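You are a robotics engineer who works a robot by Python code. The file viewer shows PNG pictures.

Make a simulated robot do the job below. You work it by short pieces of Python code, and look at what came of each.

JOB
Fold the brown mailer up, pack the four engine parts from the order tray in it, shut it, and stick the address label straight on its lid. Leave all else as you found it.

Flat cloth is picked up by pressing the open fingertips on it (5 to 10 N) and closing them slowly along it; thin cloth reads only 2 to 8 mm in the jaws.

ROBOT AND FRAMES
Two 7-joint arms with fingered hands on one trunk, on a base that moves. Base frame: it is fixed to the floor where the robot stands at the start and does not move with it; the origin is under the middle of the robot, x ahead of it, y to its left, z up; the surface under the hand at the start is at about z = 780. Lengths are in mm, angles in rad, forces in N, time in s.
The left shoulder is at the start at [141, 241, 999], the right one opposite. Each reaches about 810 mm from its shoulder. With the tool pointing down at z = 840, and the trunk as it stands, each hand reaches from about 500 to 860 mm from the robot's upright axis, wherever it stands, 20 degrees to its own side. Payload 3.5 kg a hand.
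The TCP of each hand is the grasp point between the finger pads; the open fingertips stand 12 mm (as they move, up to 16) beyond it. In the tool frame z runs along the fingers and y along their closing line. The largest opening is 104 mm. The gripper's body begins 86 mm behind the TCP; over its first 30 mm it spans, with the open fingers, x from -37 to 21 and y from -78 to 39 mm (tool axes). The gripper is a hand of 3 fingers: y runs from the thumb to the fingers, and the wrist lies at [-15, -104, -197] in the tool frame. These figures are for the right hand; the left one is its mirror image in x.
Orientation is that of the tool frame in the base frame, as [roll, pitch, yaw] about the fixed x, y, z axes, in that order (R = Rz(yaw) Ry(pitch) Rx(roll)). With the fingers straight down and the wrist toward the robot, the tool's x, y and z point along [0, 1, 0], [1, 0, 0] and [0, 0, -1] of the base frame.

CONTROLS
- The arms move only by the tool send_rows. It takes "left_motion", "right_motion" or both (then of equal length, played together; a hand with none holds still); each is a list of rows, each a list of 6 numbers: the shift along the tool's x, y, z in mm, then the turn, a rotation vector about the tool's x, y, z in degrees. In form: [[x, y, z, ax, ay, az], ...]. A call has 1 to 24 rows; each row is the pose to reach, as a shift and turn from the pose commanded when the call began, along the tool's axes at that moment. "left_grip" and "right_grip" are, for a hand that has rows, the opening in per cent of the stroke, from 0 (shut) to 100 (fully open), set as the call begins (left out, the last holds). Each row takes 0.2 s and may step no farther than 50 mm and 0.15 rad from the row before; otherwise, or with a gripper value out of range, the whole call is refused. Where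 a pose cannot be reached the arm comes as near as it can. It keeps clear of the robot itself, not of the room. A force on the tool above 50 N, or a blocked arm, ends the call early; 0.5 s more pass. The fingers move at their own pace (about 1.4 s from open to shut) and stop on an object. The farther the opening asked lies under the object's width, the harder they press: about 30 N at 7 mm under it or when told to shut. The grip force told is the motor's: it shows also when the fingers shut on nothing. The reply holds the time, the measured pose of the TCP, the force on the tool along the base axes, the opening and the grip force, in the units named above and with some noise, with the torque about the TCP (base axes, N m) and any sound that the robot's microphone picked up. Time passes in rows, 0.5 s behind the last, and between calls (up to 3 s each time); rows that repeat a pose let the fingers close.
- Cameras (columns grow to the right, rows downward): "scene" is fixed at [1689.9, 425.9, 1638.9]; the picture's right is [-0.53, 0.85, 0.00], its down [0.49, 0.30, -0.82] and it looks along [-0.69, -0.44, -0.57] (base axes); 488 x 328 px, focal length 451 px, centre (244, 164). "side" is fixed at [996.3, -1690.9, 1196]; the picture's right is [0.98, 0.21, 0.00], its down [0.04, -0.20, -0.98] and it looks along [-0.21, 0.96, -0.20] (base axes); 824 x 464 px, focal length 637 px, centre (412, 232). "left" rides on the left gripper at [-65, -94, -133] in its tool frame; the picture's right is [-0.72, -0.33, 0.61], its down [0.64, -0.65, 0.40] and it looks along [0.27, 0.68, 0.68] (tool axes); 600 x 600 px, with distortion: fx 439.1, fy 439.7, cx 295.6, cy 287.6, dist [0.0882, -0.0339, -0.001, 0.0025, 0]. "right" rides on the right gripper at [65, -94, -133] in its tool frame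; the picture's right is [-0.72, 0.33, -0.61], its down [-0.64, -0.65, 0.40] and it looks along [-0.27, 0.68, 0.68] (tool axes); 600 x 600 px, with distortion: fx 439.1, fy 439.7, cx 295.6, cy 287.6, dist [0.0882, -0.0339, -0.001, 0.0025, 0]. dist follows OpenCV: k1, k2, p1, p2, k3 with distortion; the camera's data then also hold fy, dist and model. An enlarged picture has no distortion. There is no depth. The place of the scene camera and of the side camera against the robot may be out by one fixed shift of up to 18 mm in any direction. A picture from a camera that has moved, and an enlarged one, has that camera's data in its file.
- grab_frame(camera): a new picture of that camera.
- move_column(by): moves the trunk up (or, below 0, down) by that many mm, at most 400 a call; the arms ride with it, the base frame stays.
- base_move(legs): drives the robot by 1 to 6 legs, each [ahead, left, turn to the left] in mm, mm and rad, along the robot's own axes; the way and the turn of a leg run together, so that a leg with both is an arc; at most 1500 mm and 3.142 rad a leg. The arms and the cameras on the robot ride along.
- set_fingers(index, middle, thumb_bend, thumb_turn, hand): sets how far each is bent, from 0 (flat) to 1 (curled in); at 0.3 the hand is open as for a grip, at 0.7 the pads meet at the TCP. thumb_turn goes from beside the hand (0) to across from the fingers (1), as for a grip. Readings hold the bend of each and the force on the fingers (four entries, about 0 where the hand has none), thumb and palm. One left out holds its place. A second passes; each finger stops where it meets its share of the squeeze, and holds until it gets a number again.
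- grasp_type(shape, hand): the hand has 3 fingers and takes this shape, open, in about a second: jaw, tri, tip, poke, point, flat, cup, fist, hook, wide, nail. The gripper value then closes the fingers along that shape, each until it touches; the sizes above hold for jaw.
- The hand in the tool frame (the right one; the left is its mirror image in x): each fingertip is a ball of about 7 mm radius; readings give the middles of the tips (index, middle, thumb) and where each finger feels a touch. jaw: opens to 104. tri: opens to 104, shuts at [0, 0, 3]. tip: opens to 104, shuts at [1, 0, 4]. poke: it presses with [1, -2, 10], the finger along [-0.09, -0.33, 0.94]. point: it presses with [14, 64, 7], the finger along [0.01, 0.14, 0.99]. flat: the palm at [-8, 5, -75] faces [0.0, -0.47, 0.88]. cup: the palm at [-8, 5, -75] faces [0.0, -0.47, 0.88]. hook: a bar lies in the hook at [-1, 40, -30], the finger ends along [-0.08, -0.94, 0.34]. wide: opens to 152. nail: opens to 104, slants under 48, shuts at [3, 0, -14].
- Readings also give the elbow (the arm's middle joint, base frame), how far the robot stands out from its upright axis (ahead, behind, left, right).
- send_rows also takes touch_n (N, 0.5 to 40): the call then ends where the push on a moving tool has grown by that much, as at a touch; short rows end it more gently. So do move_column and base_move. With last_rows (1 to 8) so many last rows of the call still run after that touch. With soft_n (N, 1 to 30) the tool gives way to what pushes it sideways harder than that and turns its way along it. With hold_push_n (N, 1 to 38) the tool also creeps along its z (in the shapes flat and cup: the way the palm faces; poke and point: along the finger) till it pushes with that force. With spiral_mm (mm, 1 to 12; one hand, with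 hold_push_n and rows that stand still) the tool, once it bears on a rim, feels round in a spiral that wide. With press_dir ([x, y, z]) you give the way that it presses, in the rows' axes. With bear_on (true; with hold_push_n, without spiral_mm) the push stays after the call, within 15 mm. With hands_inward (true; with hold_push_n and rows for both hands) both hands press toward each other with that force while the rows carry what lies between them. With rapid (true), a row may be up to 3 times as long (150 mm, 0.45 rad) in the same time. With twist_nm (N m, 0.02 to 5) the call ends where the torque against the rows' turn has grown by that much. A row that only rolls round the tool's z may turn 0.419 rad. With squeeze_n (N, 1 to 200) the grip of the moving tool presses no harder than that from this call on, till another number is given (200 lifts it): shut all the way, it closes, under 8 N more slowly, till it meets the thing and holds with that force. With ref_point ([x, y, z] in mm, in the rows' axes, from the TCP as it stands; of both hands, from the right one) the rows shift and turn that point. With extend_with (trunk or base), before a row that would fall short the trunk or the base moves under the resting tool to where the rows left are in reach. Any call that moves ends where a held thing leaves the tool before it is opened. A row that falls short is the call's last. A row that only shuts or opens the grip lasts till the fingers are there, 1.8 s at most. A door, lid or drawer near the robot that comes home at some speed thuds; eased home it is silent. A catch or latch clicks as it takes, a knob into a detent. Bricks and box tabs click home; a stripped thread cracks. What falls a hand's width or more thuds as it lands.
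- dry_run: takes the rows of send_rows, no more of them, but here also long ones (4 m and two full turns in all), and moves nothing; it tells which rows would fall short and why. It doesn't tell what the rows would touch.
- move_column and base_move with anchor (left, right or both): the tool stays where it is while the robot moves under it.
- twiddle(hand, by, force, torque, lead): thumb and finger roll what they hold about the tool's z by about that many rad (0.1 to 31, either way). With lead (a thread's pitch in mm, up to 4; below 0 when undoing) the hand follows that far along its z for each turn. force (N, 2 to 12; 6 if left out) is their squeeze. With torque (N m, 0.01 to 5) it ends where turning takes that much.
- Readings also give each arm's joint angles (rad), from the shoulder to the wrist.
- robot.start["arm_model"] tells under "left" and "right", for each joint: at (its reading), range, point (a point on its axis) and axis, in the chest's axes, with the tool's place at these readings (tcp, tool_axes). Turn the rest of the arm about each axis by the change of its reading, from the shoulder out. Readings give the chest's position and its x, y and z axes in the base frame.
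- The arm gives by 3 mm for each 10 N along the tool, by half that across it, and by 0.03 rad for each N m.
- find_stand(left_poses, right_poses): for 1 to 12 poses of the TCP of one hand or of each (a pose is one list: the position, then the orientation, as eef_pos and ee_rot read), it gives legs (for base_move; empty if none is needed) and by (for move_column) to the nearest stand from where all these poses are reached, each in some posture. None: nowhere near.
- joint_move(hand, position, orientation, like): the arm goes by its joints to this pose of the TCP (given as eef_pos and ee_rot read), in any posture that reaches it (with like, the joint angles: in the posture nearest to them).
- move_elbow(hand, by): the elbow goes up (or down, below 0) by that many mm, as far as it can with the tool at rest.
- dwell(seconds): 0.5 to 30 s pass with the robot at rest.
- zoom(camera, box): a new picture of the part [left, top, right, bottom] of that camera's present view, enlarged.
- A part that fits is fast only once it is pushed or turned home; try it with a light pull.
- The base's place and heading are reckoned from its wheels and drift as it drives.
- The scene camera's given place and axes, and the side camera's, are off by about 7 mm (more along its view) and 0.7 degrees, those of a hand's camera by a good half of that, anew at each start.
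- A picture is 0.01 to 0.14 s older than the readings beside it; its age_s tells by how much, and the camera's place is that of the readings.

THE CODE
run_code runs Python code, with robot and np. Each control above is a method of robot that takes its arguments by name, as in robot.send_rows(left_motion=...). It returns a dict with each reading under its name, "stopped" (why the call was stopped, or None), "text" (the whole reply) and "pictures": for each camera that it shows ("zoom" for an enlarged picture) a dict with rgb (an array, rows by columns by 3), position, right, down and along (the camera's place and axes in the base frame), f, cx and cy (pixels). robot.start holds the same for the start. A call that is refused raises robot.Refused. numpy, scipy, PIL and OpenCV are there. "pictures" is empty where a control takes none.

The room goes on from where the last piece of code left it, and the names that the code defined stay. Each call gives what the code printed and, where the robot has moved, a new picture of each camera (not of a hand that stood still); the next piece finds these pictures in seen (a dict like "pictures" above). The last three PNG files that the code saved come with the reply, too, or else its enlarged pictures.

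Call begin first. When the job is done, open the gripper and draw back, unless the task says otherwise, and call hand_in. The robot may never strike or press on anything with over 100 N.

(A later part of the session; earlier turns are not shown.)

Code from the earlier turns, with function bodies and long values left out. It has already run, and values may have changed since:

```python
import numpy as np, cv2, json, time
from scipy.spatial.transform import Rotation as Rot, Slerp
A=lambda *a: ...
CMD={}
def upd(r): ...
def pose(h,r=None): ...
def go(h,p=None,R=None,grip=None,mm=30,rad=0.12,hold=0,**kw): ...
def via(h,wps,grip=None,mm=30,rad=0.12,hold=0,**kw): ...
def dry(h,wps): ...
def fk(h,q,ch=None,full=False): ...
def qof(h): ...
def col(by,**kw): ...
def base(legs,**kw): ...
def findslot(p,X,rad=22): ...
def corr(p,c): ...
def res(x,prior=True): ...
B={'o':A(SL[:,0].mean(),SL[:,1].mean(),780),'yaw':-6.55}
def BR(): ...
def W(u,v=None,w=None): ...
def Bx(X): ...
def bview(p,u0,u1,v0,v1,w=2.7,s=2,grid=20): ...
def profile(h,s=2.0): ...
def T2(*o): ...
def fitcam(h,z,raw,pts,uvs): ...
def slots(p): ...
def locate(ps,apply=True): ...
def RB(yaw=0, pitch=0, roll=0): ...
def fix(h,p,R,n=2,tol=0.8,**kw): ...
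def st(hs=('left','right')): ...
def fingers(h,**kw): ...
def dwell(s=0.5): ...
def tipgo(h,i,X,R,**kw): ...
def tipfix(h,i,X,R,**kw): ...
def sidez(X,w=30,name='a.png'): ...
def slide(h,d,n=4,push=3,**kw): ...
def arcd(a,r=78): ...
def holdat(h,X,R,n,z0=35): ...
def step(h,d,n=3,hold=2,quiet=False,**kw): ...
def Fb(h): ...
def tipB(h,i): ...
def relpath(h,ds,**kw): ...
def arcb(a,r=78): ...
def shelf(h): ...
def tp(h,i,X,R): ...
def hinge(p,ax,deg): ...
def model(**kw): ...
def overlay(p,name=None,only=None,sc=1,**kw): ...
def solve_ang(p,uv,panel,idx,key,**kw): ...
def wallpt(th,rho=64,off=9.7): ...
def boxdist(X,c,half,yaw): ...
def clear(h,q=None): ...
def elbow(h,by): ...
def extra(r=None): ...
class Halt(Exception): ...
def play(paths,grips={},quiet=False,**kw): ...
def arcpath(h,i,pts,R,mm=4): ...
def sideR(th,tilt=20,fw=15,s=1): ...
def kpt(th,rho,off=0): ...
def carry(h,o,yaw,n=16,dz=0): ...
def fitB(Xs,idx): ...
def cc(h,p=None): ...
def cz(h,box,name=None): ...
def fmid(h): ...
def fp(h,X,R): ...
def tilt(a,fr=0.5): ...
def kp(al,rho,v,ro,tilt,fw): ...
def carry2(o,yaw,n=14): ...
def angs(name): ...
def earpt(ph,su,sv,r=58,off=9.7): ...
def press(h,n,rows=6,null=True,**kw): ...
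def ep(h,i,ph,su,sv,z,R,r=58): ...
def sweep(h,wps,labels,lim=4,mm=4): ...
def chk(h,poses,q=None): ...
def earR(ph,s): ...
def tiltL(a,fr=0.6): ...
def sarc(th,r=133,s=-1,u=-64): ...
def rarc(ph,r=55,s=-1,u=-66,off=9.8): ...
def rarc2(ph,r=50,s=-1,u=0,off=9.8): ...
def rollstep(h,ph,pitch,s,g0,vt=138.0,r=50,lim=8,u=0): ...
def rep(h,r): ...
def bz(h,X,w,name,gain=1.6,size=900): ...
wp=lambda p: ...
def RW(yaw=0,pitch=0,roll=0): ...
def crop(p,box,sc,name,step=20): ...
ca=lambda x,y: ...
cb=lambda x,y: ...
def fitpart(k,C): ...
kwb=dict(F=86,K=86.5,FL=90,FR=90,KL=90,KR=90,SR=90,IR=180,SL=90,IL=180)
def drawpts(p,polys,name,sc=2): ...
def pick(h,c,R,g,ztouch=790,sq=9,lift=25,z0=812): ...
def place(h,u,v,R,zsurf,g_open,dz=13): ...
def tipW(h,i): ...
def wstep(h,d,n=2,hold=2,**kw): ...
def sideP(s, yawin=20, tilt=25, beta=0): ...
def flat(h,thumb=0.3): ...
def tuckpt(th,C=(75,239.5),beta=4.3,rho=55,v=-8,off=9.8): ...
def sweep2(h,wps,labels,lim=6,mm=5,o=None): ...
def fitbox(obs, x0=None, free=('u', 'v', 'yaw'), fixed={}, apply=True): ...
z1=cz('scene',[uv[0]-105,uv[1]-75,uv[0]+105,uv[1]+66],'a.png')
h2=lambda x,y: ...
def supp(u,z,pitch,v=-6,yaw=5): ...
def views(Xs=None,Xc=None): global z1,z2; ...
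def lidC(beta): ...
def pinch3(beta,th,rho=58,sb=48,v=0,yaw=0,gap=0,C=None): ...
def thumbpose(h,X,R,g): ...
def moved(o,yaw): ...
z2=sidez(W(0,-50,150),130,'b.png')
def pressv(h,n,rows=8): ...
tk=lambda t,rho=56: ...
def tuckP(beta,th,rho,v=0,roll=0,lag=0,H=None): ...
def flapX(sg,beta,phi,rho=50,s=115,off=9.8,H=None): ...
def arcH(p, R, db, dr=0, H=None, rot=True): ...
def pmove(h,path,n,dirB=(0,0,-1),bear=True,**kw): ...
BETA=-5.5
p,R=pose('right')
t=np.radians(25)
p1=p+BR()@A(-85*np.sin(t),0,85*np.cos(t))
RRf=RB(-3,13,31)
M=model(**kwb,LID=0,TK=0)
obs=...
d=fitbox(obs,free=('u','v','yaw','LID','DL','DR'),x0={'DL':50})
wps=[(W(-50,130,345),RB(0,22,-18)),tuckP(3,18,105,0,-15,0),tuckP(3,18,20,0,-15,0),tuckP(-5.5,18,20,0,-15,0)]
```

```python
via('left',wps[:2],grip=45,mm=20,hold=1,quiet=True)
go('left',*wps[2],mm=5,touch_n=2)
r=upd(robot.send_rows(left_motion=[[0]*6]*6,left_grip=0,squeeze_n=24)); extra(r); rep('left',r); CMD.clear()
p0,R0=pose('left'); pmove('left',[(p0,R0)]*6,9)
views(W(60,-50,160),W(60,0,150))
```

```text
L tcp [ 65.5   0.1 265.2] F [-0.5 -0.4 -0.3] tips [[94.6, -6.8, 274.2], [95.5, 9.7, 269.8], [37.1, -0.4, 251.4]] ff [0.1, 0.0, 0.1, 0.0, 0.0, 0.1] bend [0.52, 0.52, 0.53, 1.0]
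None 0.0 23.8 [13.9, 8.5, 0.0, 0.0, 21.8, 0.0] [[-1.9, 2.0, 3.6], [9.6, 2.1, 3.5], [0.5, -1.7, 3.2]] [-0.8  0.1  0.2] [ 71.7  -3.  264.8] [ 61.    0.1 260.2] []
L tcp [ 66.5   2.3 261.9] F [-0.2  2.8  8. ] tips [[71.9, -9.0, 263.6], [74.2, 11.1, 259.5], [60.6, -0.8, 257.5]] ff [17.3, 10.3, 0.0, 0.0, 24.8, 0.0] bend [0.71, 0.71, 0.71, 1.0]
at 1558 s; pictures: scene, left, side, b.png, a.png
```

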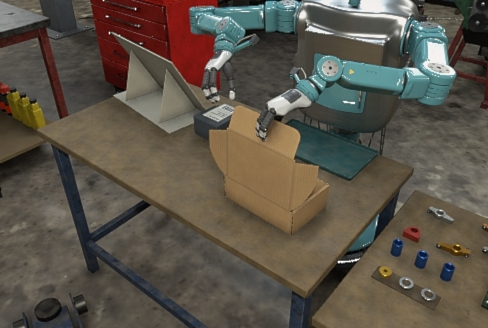

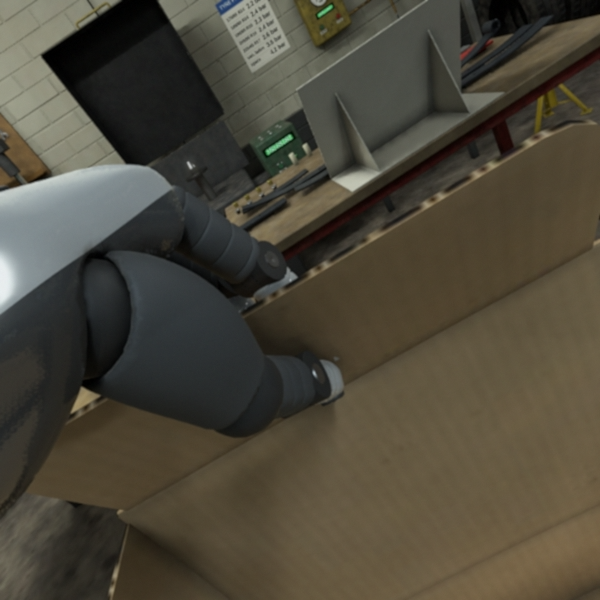

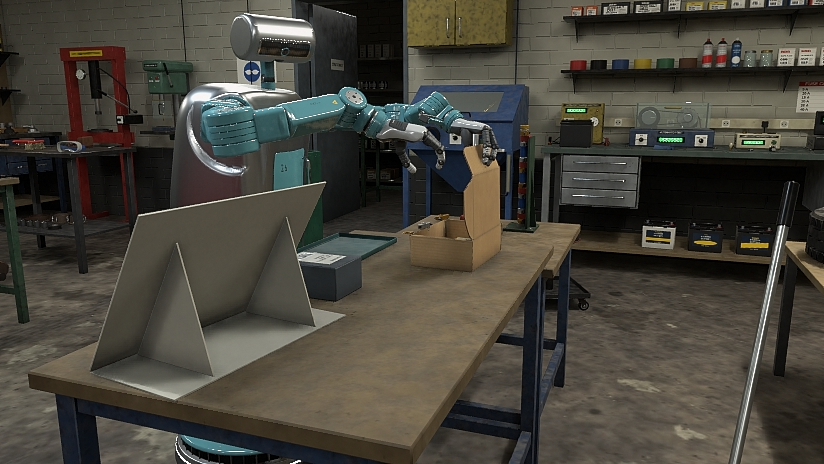

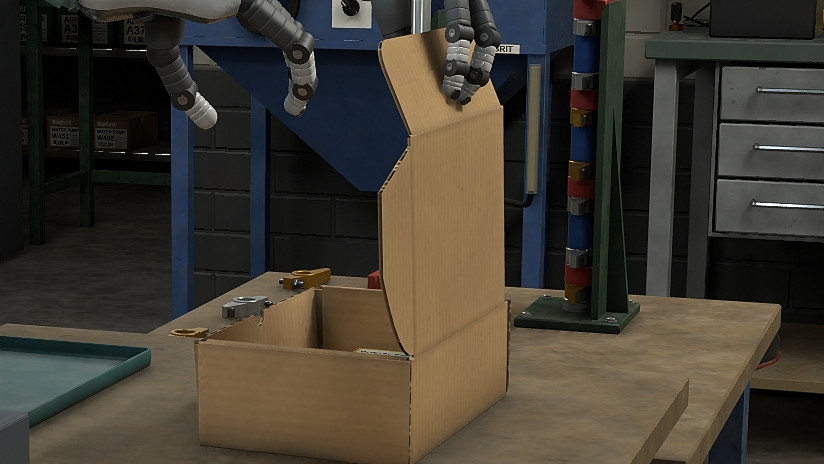

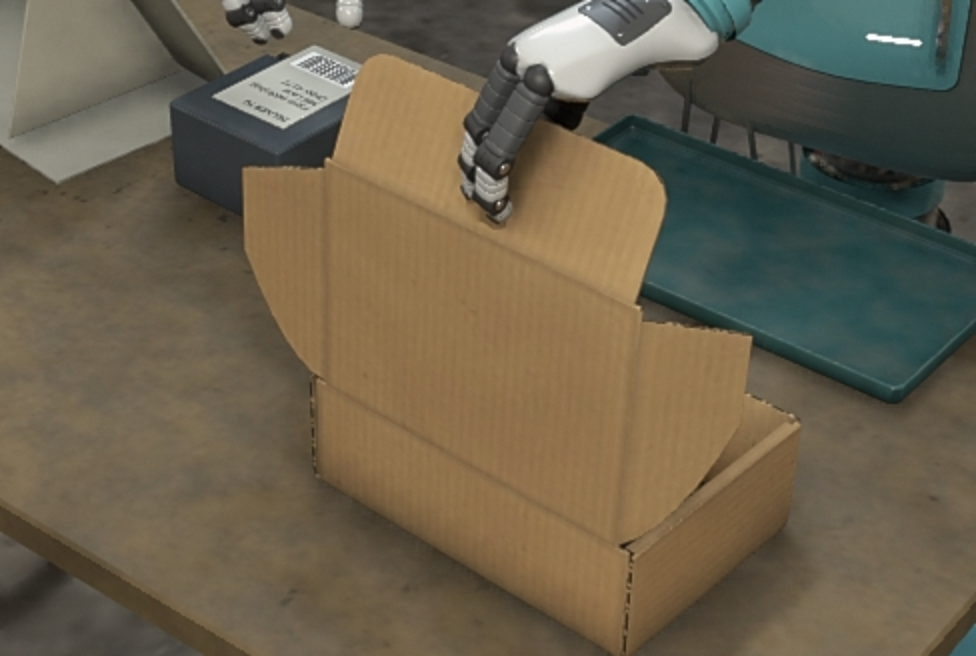

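```python
p0,R0=pose('left')
path=[]
for k in np.r_[np.linspace(0.1,1,10),1,1,1]:
    p,R=arcH(p0,R0,-8*k); p[2]=p0[2]; p=p+BR()@A(0,0.8*k,0); path.append((p,R))
pmove('left',path,11)
CMD.pop('right',None); go('right',W(0,-250,230),RRf,grip=62,mm=12,hold=2,quiet=True)
X0=flapX(-1,BETA,0,rho=52,s=112,off=26)
via('right',[tp('right',0,X0+BR()@A(-60,-70,15),RRf),tp('right',0,X0+BR()@A(-3,-45,5),RRf)],mm=18,rad=0.08,quiet=True)
tipgo('right',0,X0,RRf,mm=8,hold=1); st(); print(clear('right'))
views(W(60,-50,160),W(60,-40,150))
```

```text
L tcp [ 92.2  -0.4 260.5] F [ 0.8  2.7 10.4] tips [[96.6, -12.1, 261.4], [99.6, 8.3, 257.0], [86.8, -4.4, 257.0]] ff [19.1, 10.1, 0.0, 0.1, 25.4, 0.0] bend [0.7, 0.7, 0.71, 1.0]
R tcp [  82.  -175.6  183.1] F [ 0.1 -0.1  0.4] tips [[120.4, -169.8, 190.6], [121.6, -184.5, 183.2], [43.4, -172.1, 171.3]] ff [0.0, 0.0, 0.0, 0.0, 0.0, 0.1] bend [0.45, 0.45, 0.48, 1.0]
L tcp [ 91.6   1.2 260.6] F [ 0.6  0.  10.1] tips [[96.6, -6.9, 261.2], [99.1, 9.9, 257.1], [86.1, -1.4, 256.2]] ff [15.6, 11.4, 0.0, 0.1, 23.0, 0.0] bend [0.71, 0.7, 0.71, 1.0]
R tcp [  82.  -175.6  183.1] F [ 0.1 -0.1  0.4] tips [[120.4, -169.8, 190.6], [121.6, -184.5, 183.2], [43.4, -172.1, 171.3]] ff [0.0, 0.0, 0.0, 0.0, 0.0, 0.1] bend [0.45, 0.45, 0.48, 1.0]
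{'table': 234, 'tray': 268, 'disp': 189, 'board': 125}
at 1567 s; pictures: scene, right, left, side, b.png, a.png
```

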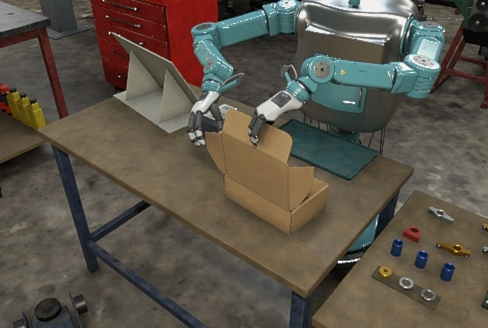

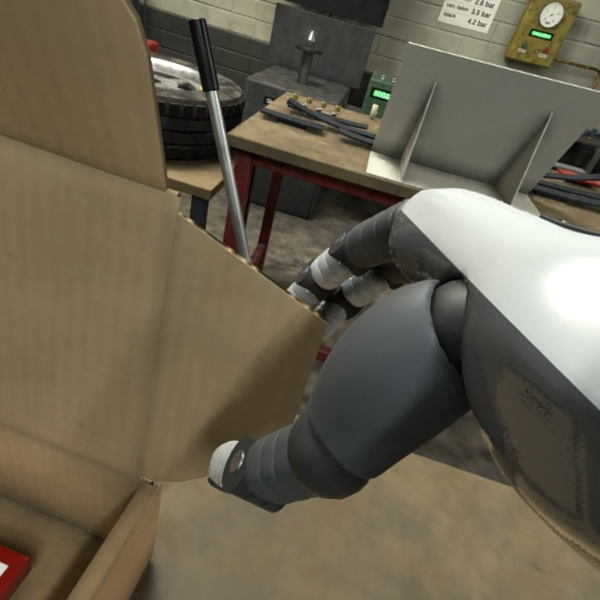

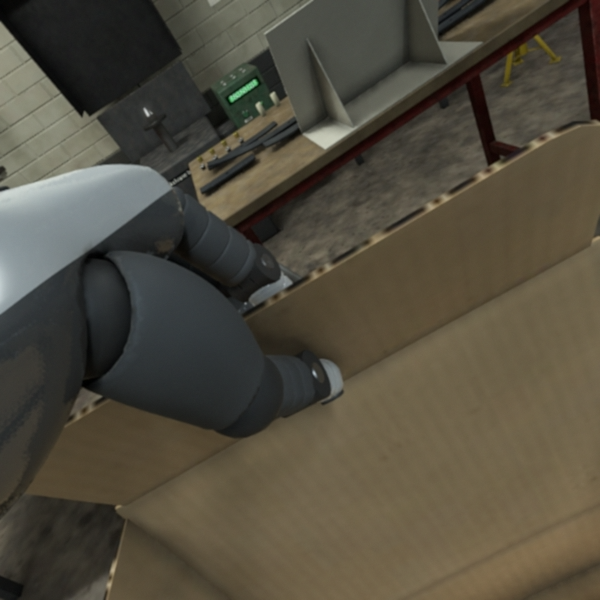

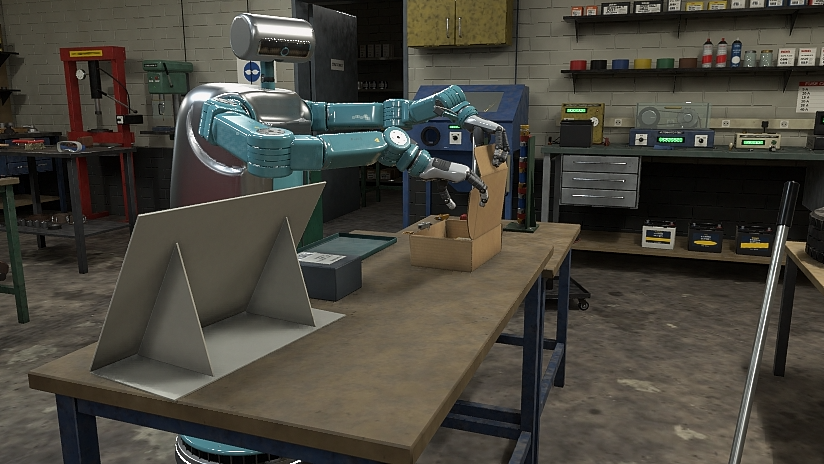

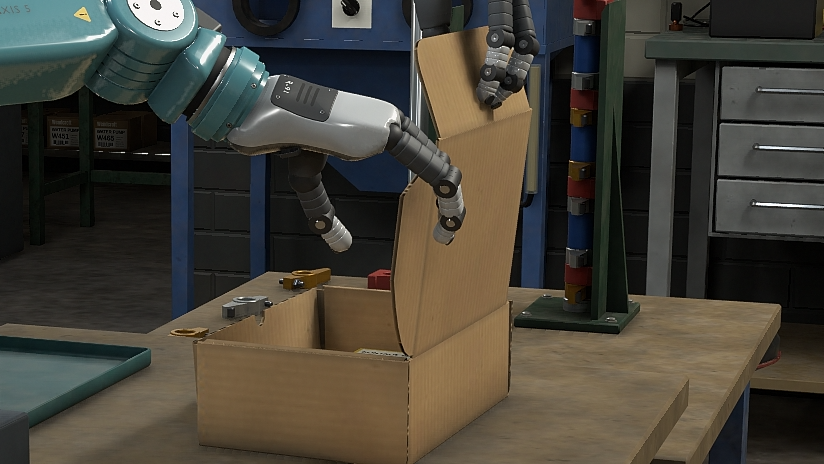

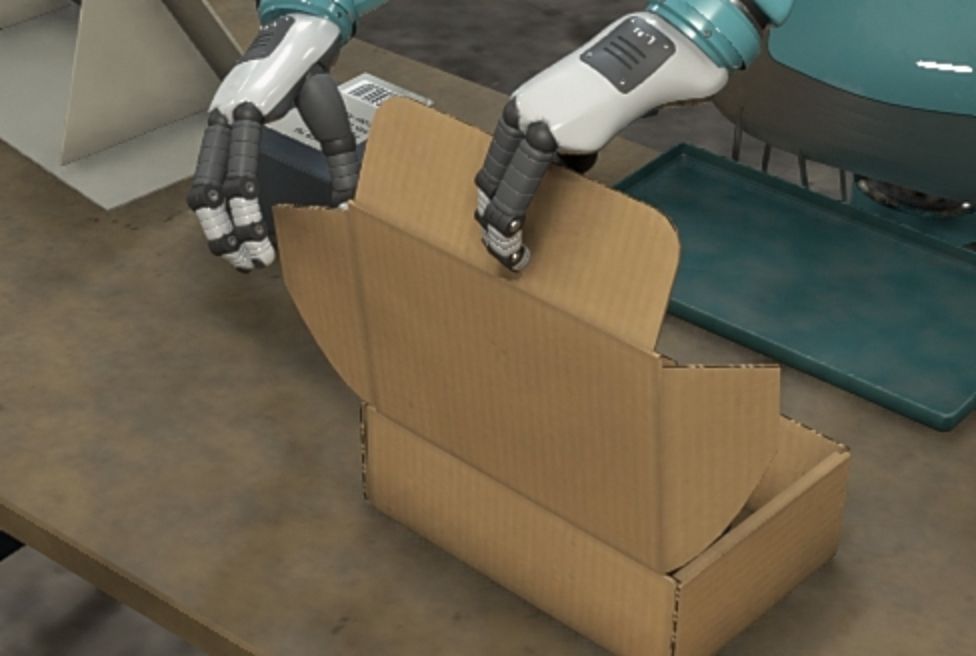

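```python
phis=[0,10,20,32,45,57,69,80,90]
ok=sweep2('right',[tp('right',0,flapX(-1,BETA,f,52,112),RRf) for f in phis],phis,lim=5,mm=4)
st(); views(W(60,-50,160),W(60,-40,150))
pr=cc('right'); overlay(pr,'c.png',sc=1.5,only=['LID','DR','SR','IR'],**kwb,LID=-4.5,TK=16,DL=63,DR=90)
```

```text
0 [-0.3  0.   0.1] [0.0, 0.1, 0.0, 0.0, 0.0, 0.1] | other [ 0.5 -1.6  9.4] [15.1, 11.4, 0.0, 0.1, 22.8, 0.1]
10 [ 0.7 -0.1 -0.4] [0.9, 0.1, 0.0, 0.0, 0.0, 0.1] | other [ 1.1 -1.3 11.6] [15.0, 11.0, 0.0, 0.0, 22.8, 0.0]
20 [ 2.3 -0.   0.6] [1.9, 0.1, 0.0, 0.0, 0.0, 0.0] | other [-1.  -0.5 11.1] [15.9, 10.6, 0.0, 0.1, 23.4, 0.1]
32 [ 1.2 -0.6 -0.8] [1.6, 0.1, 0.0, 0.1, 0.1, 0.0] | other [-0.1 -0.7 10.4] [14.7, 11.6, 0.0, 0.0, 23.7, 0.0]
45 [ 1.6 -1.2 -0.2] [1.6, 0.0, 0.0, 0.0, 0.1, 0.0] | other [-0.2 -1.5  9.2] [14.2, 11.7, 0.2, 0.0, 23.5, 0.0]
57 [ 1.9 -2.6  1. ] [2.3, 0.0, 0.0, 0.1, 0.0, 0.0] | other [-1.1 -1.8 10. ] [12.6, 17.4, 0.0, 0.0, 28.1, 0.0]
69 [ 1.5 -1.8 -1.2] [3.3, 0.1, 0.0, 0.0, 0.1, 0.1] | other [-1.1  0.7  9.3] [13.5, 13.9, 0.1, 0.0, 26.5, 0.1]
80 [ 1.  -2.1 -1.3] [2.1, 0.0, 0.0, 0.0, 0.0, 0.0] | other [ 0.  -1.   9.6] [16.7, 13.7, 0.1, 0.0, 26.0, 0.1]
90 [ 1.6 -0.3 -0.6] [1.9, 0.0, 0.0, 0.0, 0.1, 0.1] | other [-0.1 -2.   9.4] [16.8, 14.8, 0.0, 0.0, 30.7, 0.1]
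L tcp [ 89.   -0.9 253.9] F [-0.1 -2.   9.4] tips [[93.2, -5.8, 253.0], [99.4, 9.7, 249.1], [83.8, 1.6, 250.1]] ff [16.8, 14.8, 0.0, 0.0, 30.7, 0.1] bend [0.71, 0.68, 0.7, 1.0]
R tcp [   3.5 -129.6  188.1] F [ 1.6 -0.3 -0.6] tips [[42.4, -124.1, 196.2], [43.1, -138.6, 188.2], [-35.0, -125.9, 176.3]] ff [1.9, 0.0, 0.0, 0.0, 0.1, 0.1] bend [0.44, 0.45, 0.47, 1.0]
at 1578 s; pictures: scene, right, left, side, b.png, a.png, c.png
```

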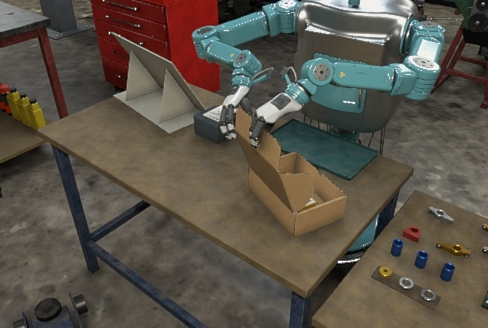

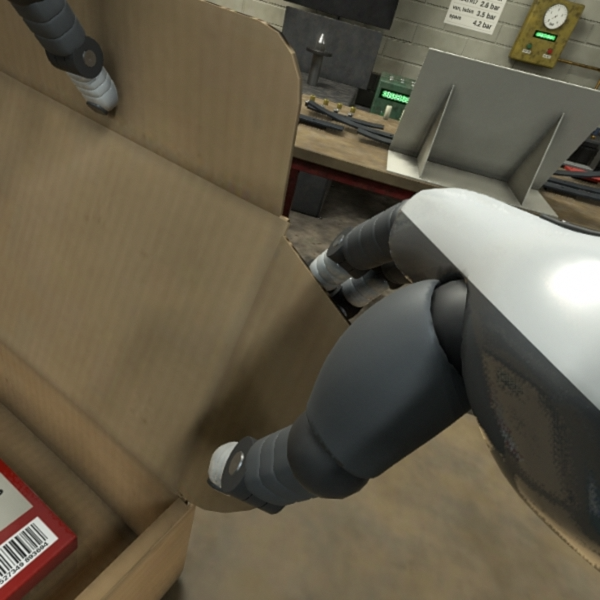

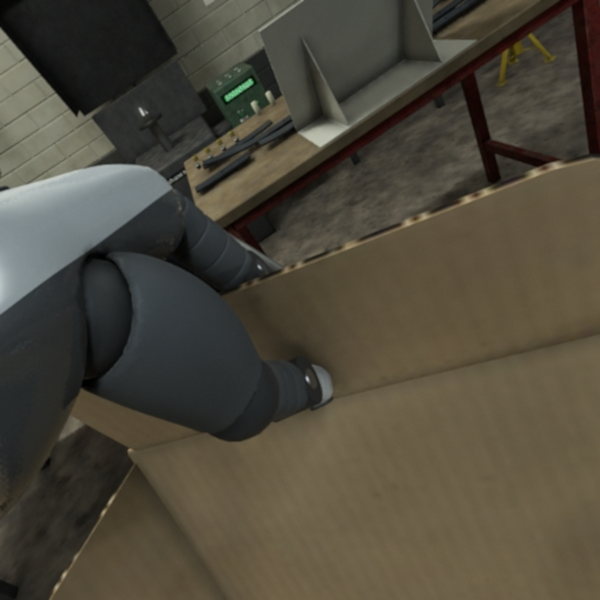

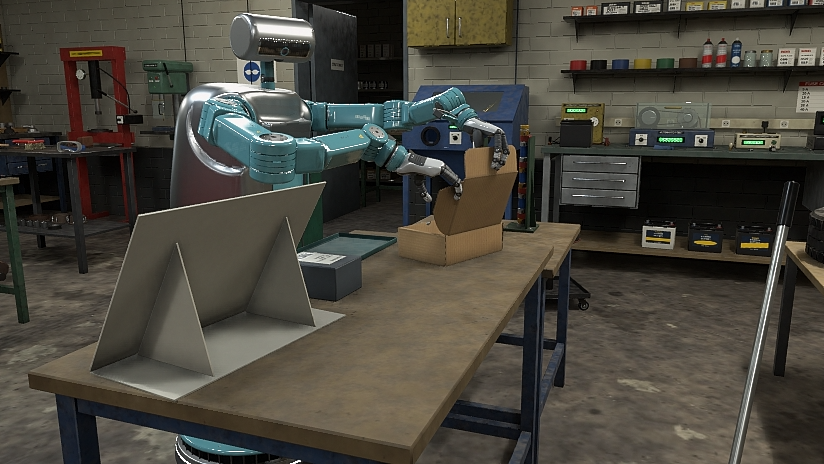

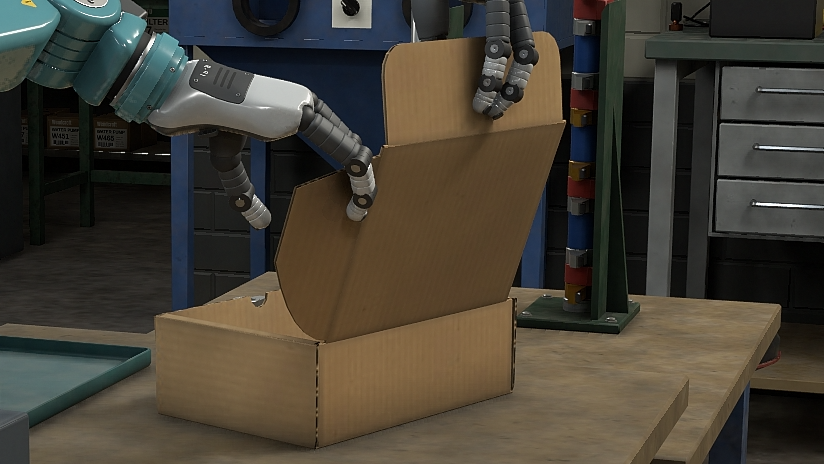

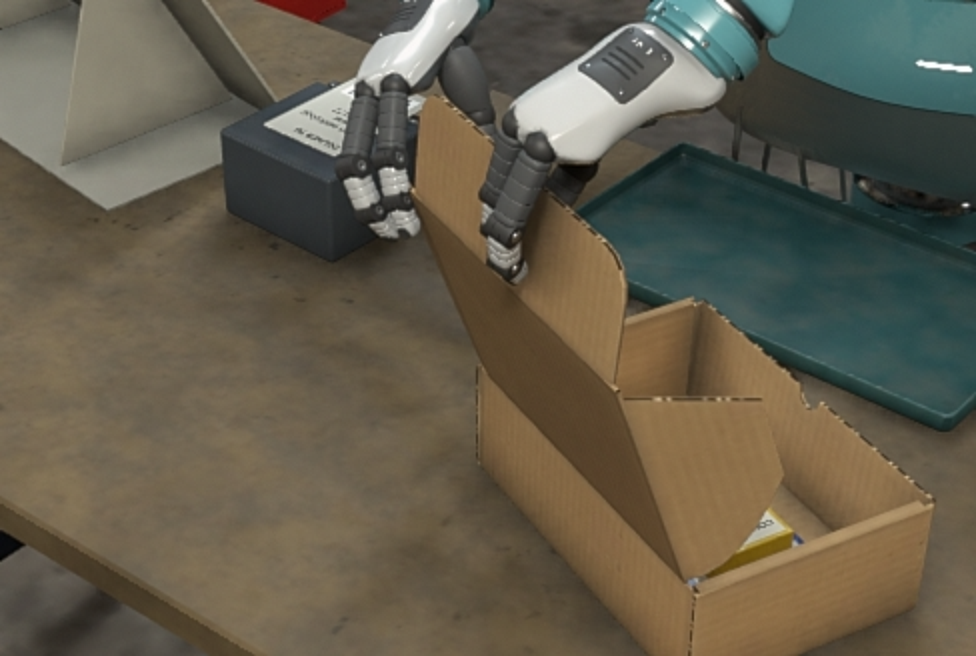

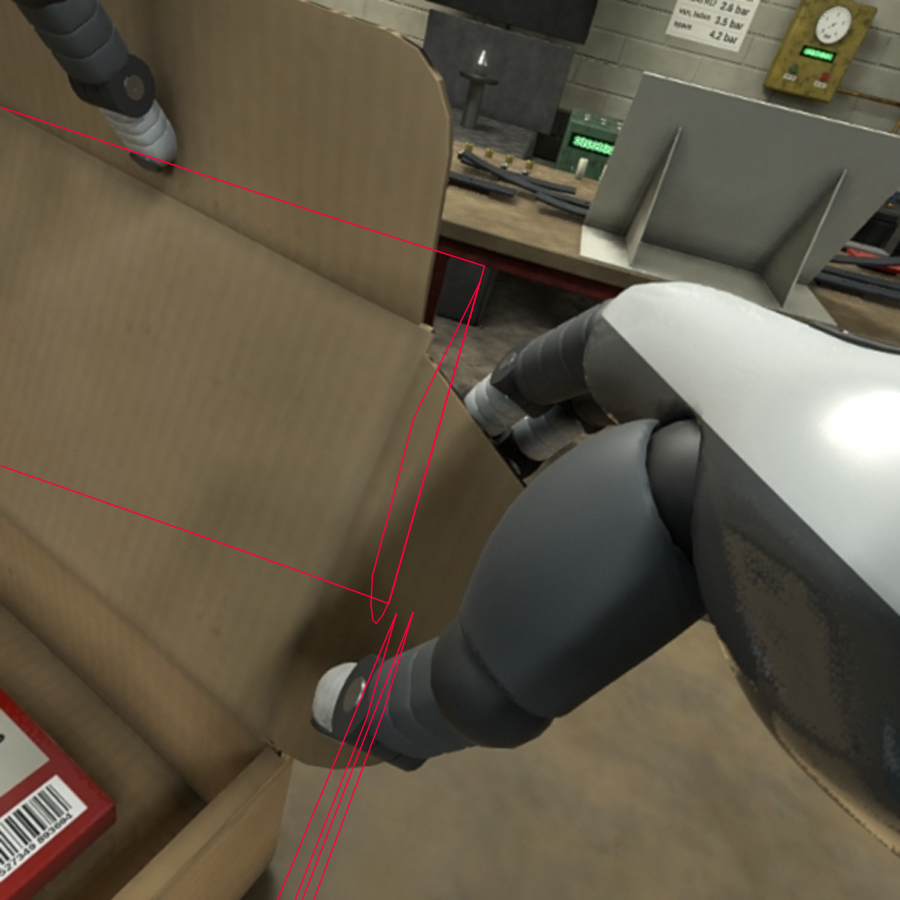

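```python
p0,R0=pose('left'); pmove('left',[(p0,R0)]*4,4,bear=False)
p,R=pose('right'); CMD.pop('right',None); via('right',[(p+BR()@A(14,-16,0),R),(p+BR()@A(0,-70,15),R)],mm=6,hold=1)
st(); views(W(30,-50,140),W(40,0,115))
```

```text
L tcp [ 89.2   0.9 254.3] F [-1.8  0.7  4.3] tips [[94.7, -3.8, 253.1], [99.8, 10.5, 250.3], [83.2, 1.8, 250.1]] ff [11.8, 14.7, 0.0, 0.1, 27.5, 0.1] bend [0.71, 0.69, 0.7, 1.0]
R tcp [   3.6 -199.1  203.7] F [-0.1 -0.1  0.3] tips [[41.9, -193.7, 212.6], [43.2, -208.1, 203.8], [-34.9, -195.4, 191.8]] ff [0.0, 0.1, 0.0, 0.0, 0.1, 0.1] bend [0.45, 0.45, 0.47, 1.0]
L tcp [ 89.5   0.7 254.4] F [-0.7 -1.1  3.9] tips [[94.0, -3.2, 253.7], [100.8, 11.5, 249.8], [83.5, 1.6, 250.2]] ff [10.8, 18.6, 0.0, 0.1, 29.0, 0.1] bend [0.71, 0.69, 0.7, 1.0]
R tcp [   3.6 -199.1  203.7] F [-0.1 -0.1  0.3] tips [[41.9, -193.7, 212.6], [43.2, -208.1, 203.8], [-34.9, -195.4, 191.8]] ff [0.0, 0.1, 0.0, 0.0, 0.1, 0.1] bend [0.45, 0.45, 0.47, 1.0]
at 1582 s; pictures: scene, right, side, b.png, a.png
```

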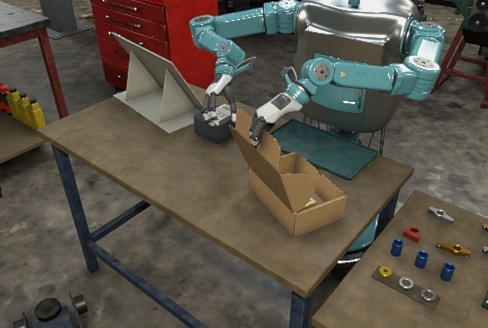

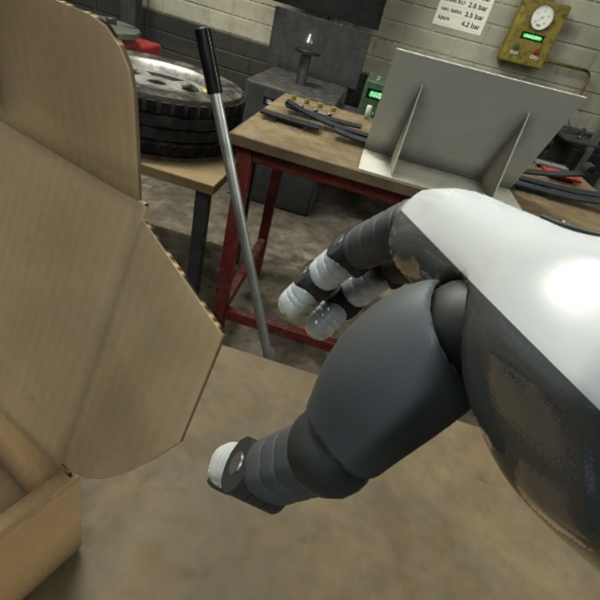

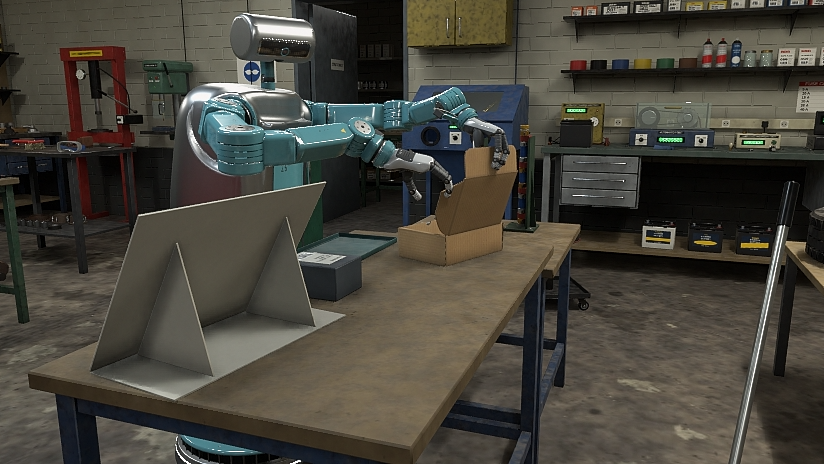

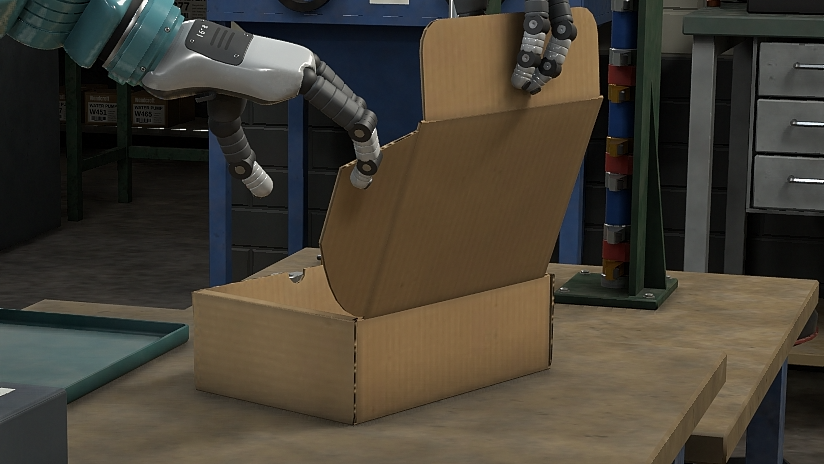

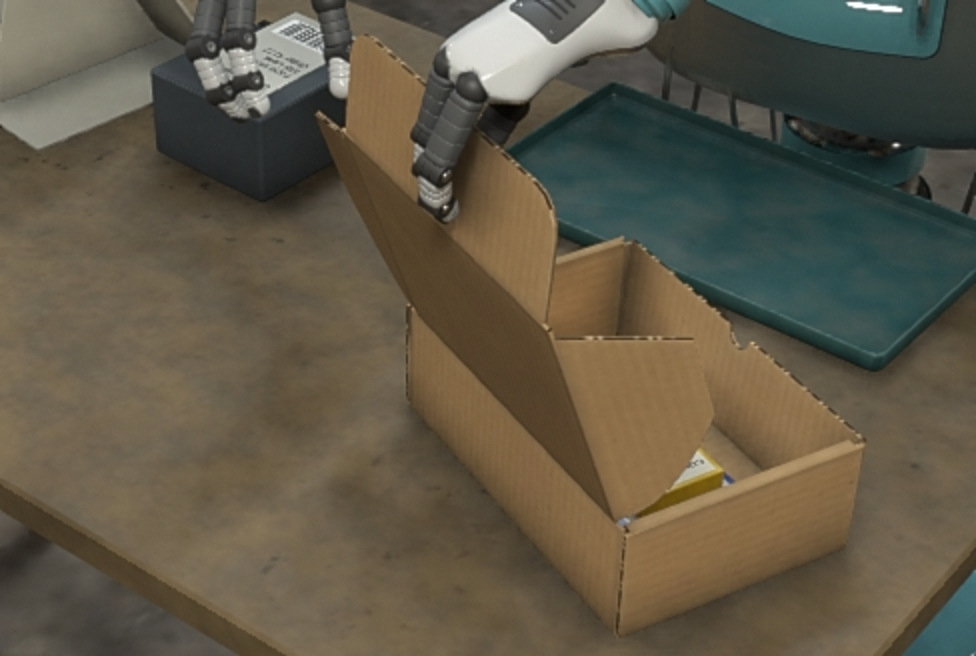

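```python
Bold=dict(o=B['o'].copy(),yaw=B['yaw'])
obs=[(z2,(196,388),None,(-84.8,-129,0)),(z2,(354,425),None,(84.8,-129,0)),(z2,(550,368),None,(84.8,129,0)),(z2,(420,122),'LID',1),(z2,(339,167),'DR',6),(z2,(602,97),'LID',2),
(z1,h2(408,402),None,(84.8,-129,0)),(z1,h2(618,635),None,(84.8,129,0)),(z1,h2(848,544),None,(-84.8,129,0)),(z1,h2(550,329),'LID',2),(z1,h2(317,113),'DR',6),(z1,h2(695,339),'DL',6)]
d=fitbox(obs,free=('u','v','yaw','LID','DL','DR'),x0={'DL':60,'yaw':-20,'u':-40,'LID':-20})
print(B); st()
overlay(z2,'b.png',**kwb,LID=d['LID'],TK=32,DL=d['DL'],DR=d['DR'])
overlay(z1,'a.png',sc=2,**kwb,LID=d['LID'],TK=32,DL=d['DL'],DR=d['DR'])
bz('right',W(85,-122,85),60,'c.png',gain=1.5)
```

```text
{'u': -35.0, 'v': 45.5, 'yaw': -18.9, 'LID': -17.5, 'DL': 62.4, 'DR': 6.1} res [-4.4, 2.0, -1.1, 1.5, 1.7, 0.1, 0.5, 0.1, 1.5, -1.1, -0.7, -1.0, -1.2, 0.1, 0.3, 3.6, 1.2, 2.5, 0.1, 0.4, 0.1, -1.9, -0.4, 0.1]
{'o': array([734.7,  32.6, 780. ]), 'yaw': -30.699999999999996}
L tcp [132.2  -2.  254.4] F [-0.3 -1.2  3.9] tips [[137.8, -4.3, 253.7], [139.5, 11.8, 249.8], [126.3, -3.2, 250.2]] ff [10.8, 18.6, 0.0, 0.1, 29.0, 0.1] bend [0.71, 0.69, 0.7, 1.0]
R tcp [ 115.7 -218.9  203.7] F [-0.  -0.1  0.3] tips [[150.3, -201.3, 212.6], [156.2, -214.5, 203.8], [78.1, -227.9, 191.8]] ff [0.0, 0.1, 0.0, 0.0, 0.1, 0.1] bend [0.45, 0.45, 0.47, 1.0]
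at 1582 s; pictures: b.png, a.png, c.png
```

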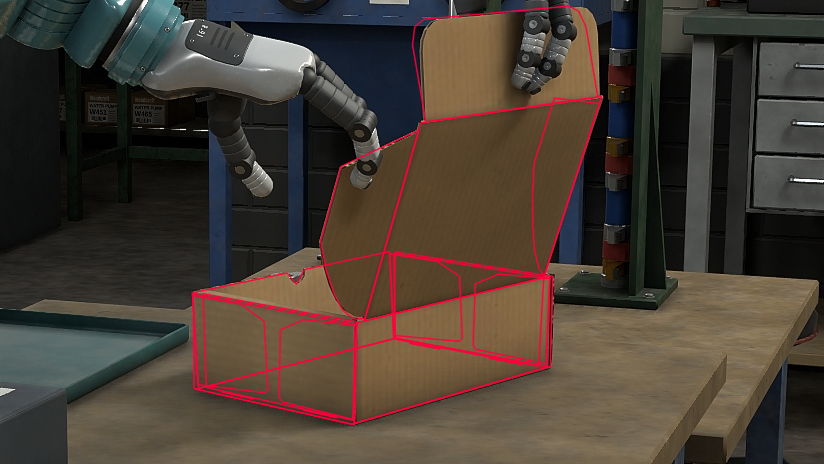

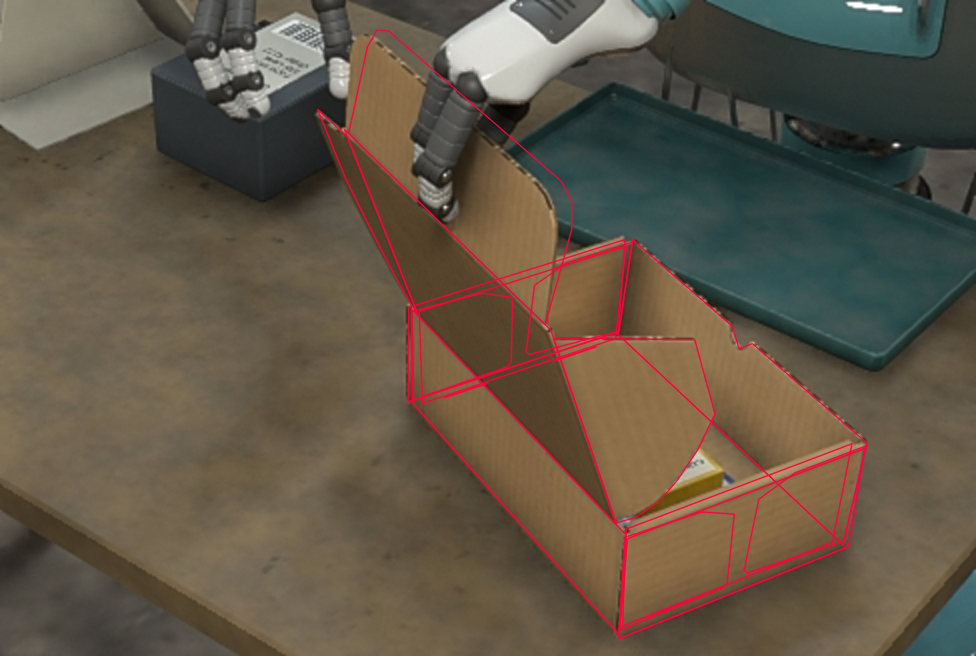

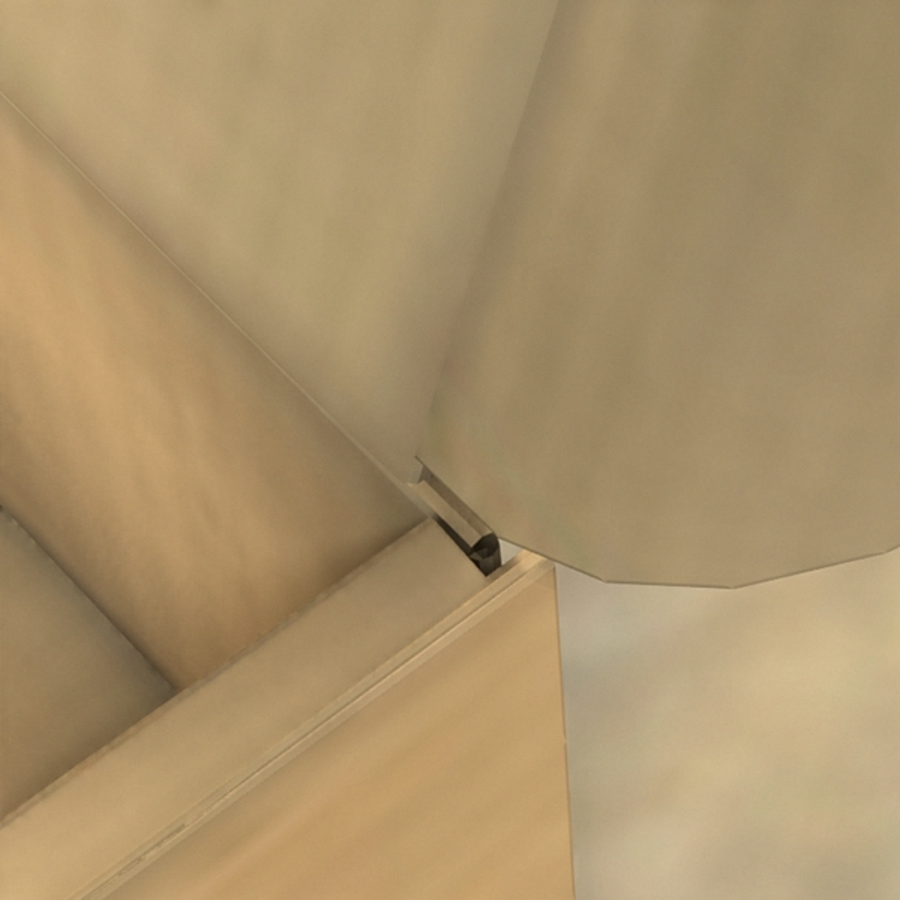

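```python
p,R=pose('right'); CMD.clear(); go('right',p+A(-50,-50,70),R,mm=15,quiet=True); print(clear('right'))
p0,R0=pose('left')
Rt=RB(3,20,-15)
path=[]
ks=np.r_[np.linspace(0.06,1,16),1,1]
for k in ks:
    p,_=arcH(p0,R0,22*k); p[2]=p0[2]+6*np.sin(min(1,k*1.15)*np.pi/2)
    R=R0@Rot.from_rotvec(k*Rot.from_matrix(R0.T@Rt).as_rotvec()).as_matrix(); path.append((p,R))
pmove('left',path,6,bear=False)
r=upd(robot.send_rows(left_motion=[[0]*6]*5,left_grip=50,squeeze_n=200)); extra(r); rep('left',r); CMD.clear()
views(W(30,-50,150),W(40,0,135))
```

```text
{'table': 310, 'tray': 307, 'disp': 248, 'board': 188}
L tcp [ 63.8  -0.9 258.9] F [0.1 1.4 6.4] tips [[69.1, -9.0, 259.5], [71.4, 10.8, 255.9], [58.3, -3.4, 254.0]] ff [11.6, 13.8, 0.0, 0.1, 23.0, 0.1] bend [0.71, 0.71, 0.7, 1.0]
None 51.1 0.0 [0.0, 0.0, 0.0, 0.0, 0.0, 0.0] None [-0.3  0.4  0.4] [ 95.1  -5.6 268.5] [ 33.2  -4.1 244.3] []
at 1591 s; pictures: scene, right, left, side, b.png, a.png
```

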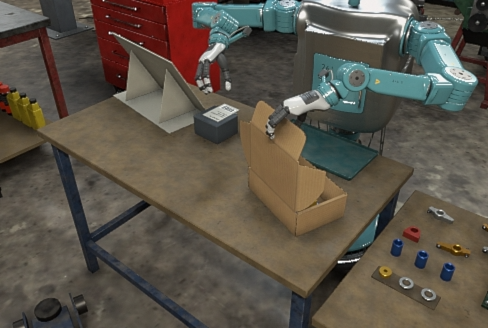

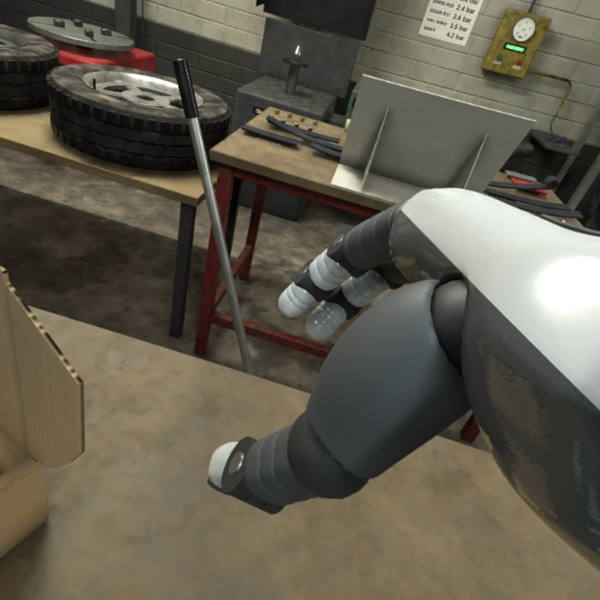

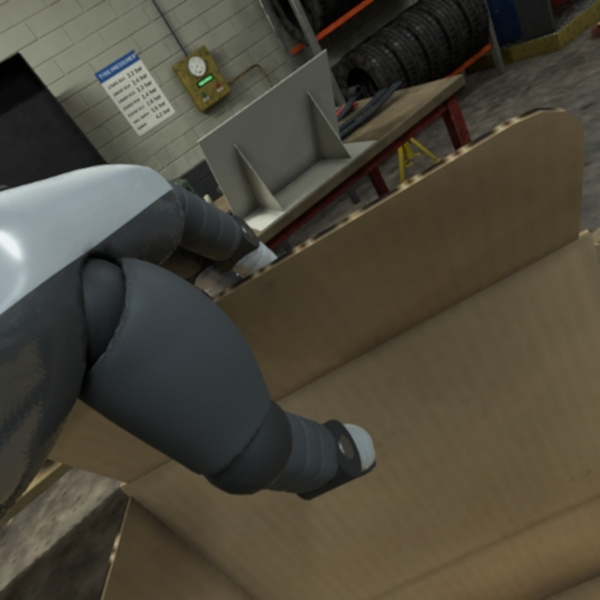

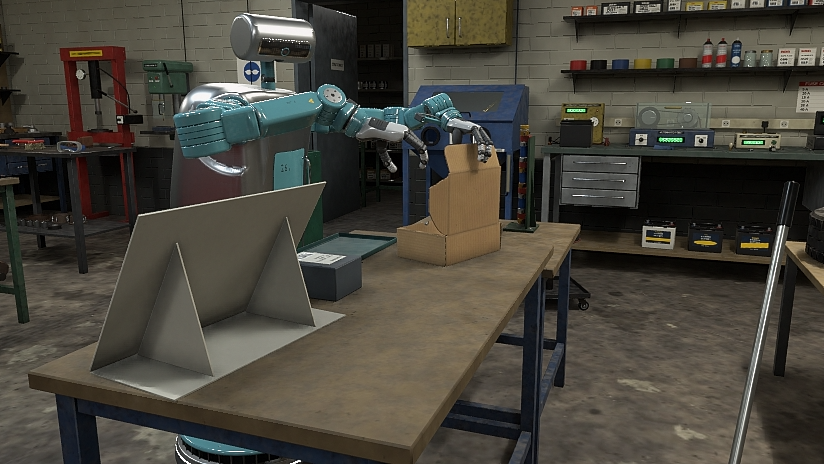

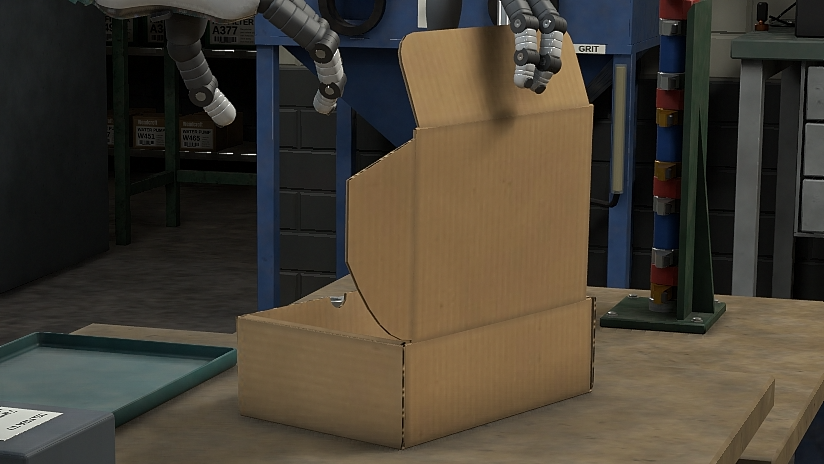

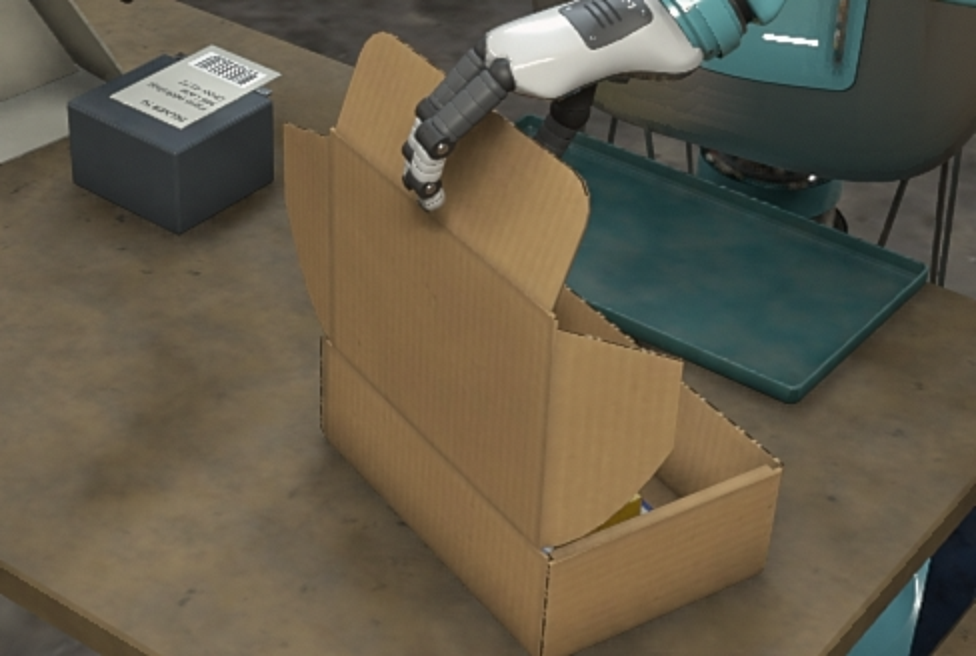

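```python
p,R=pose('left'); t=np.radians(19)
p1=p+BR()@A(-85*np.sin(t),0,85*np.cos(t))
Rq=RB(0,0)
wps=[(p1,R),(W(-45,0,335),RB(2,15,-10)),(W(-80,0,220),RB(0,5,0)),(W(-85.5,0,110),Rq)]
chk('left',wps+[(W(-85.5,0,50),Rq),(A(630,-10,830),RW(-3,0))])
via('left',wps[:2],mm=15,quiet=True); via('left',wps[2:],grip=28,mm=18,hold=2)
pl=cc('left'); overlay(pl,'c.png',sc=1.5,only=['F','SL','IL','SR','IR'],**kwb,LID=-3,TK=20,DL=63,DR=6)
views(W(0,-50,110),W(0,0,90))
```

```text
err 0.2 q [1.79, 0.62, -1.26, 1.63, 1.26, -0.93, 0.69] marg 0.88 {'table': 334, 'tray': 308, 'disp': 523, 'board': 636}
  err 0.2 q [1.84, 0.79, -1.26, 1.92, 1.3, -1.09, 0.77] marg 0.59 {'table': 345, 'tray': 312, 'disp': 541, 'board': 660}
  err 0.0 q [1.74, 0.8, -1.42, 2.06, 1.11, -1.17, 0.83] marg 0.45 {'table': 301, 'tray': 271, 'disp': 472, 'board': 631}
  err 0.3 q [1.56, 0.77, -1.55, 2.01, 0.93, -1.07, 0.86] marg 0.51 {'table': 197, 'tray': 170, 'disp': 424, 'board': 615}
  err 0.1 q [1.44, 0.75, -1.61, 1.94, 0.78, -0.97, 0.9] marg 0.57 {'table': 137, 'tray': 112, 'disp': 406, 'board': 609}
  err 0.0 q [1.35, 0.36, -1.56, 1.92, 0.53, -1.55, 1.53] marg 0.45 {'table': 137, 'tray': 107, 'disp': 292, 'board': 491}
L tcp [-86.6  -1.1 108.1] F [ 1.2 -0.5  1. ] tips [[-65.9, -6.8, 103.7], [-64.2, 10.3, 104.8], [-108.7, -1.2, 105.6]] ff [0.1, 0.0, 0.1, 0.0, 0.0, 0.0] bend [0.59, 0.59, 0.59, 1.0]
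at 1597 s; pictures: scene, left, side, c.png, b.png, a.png
```

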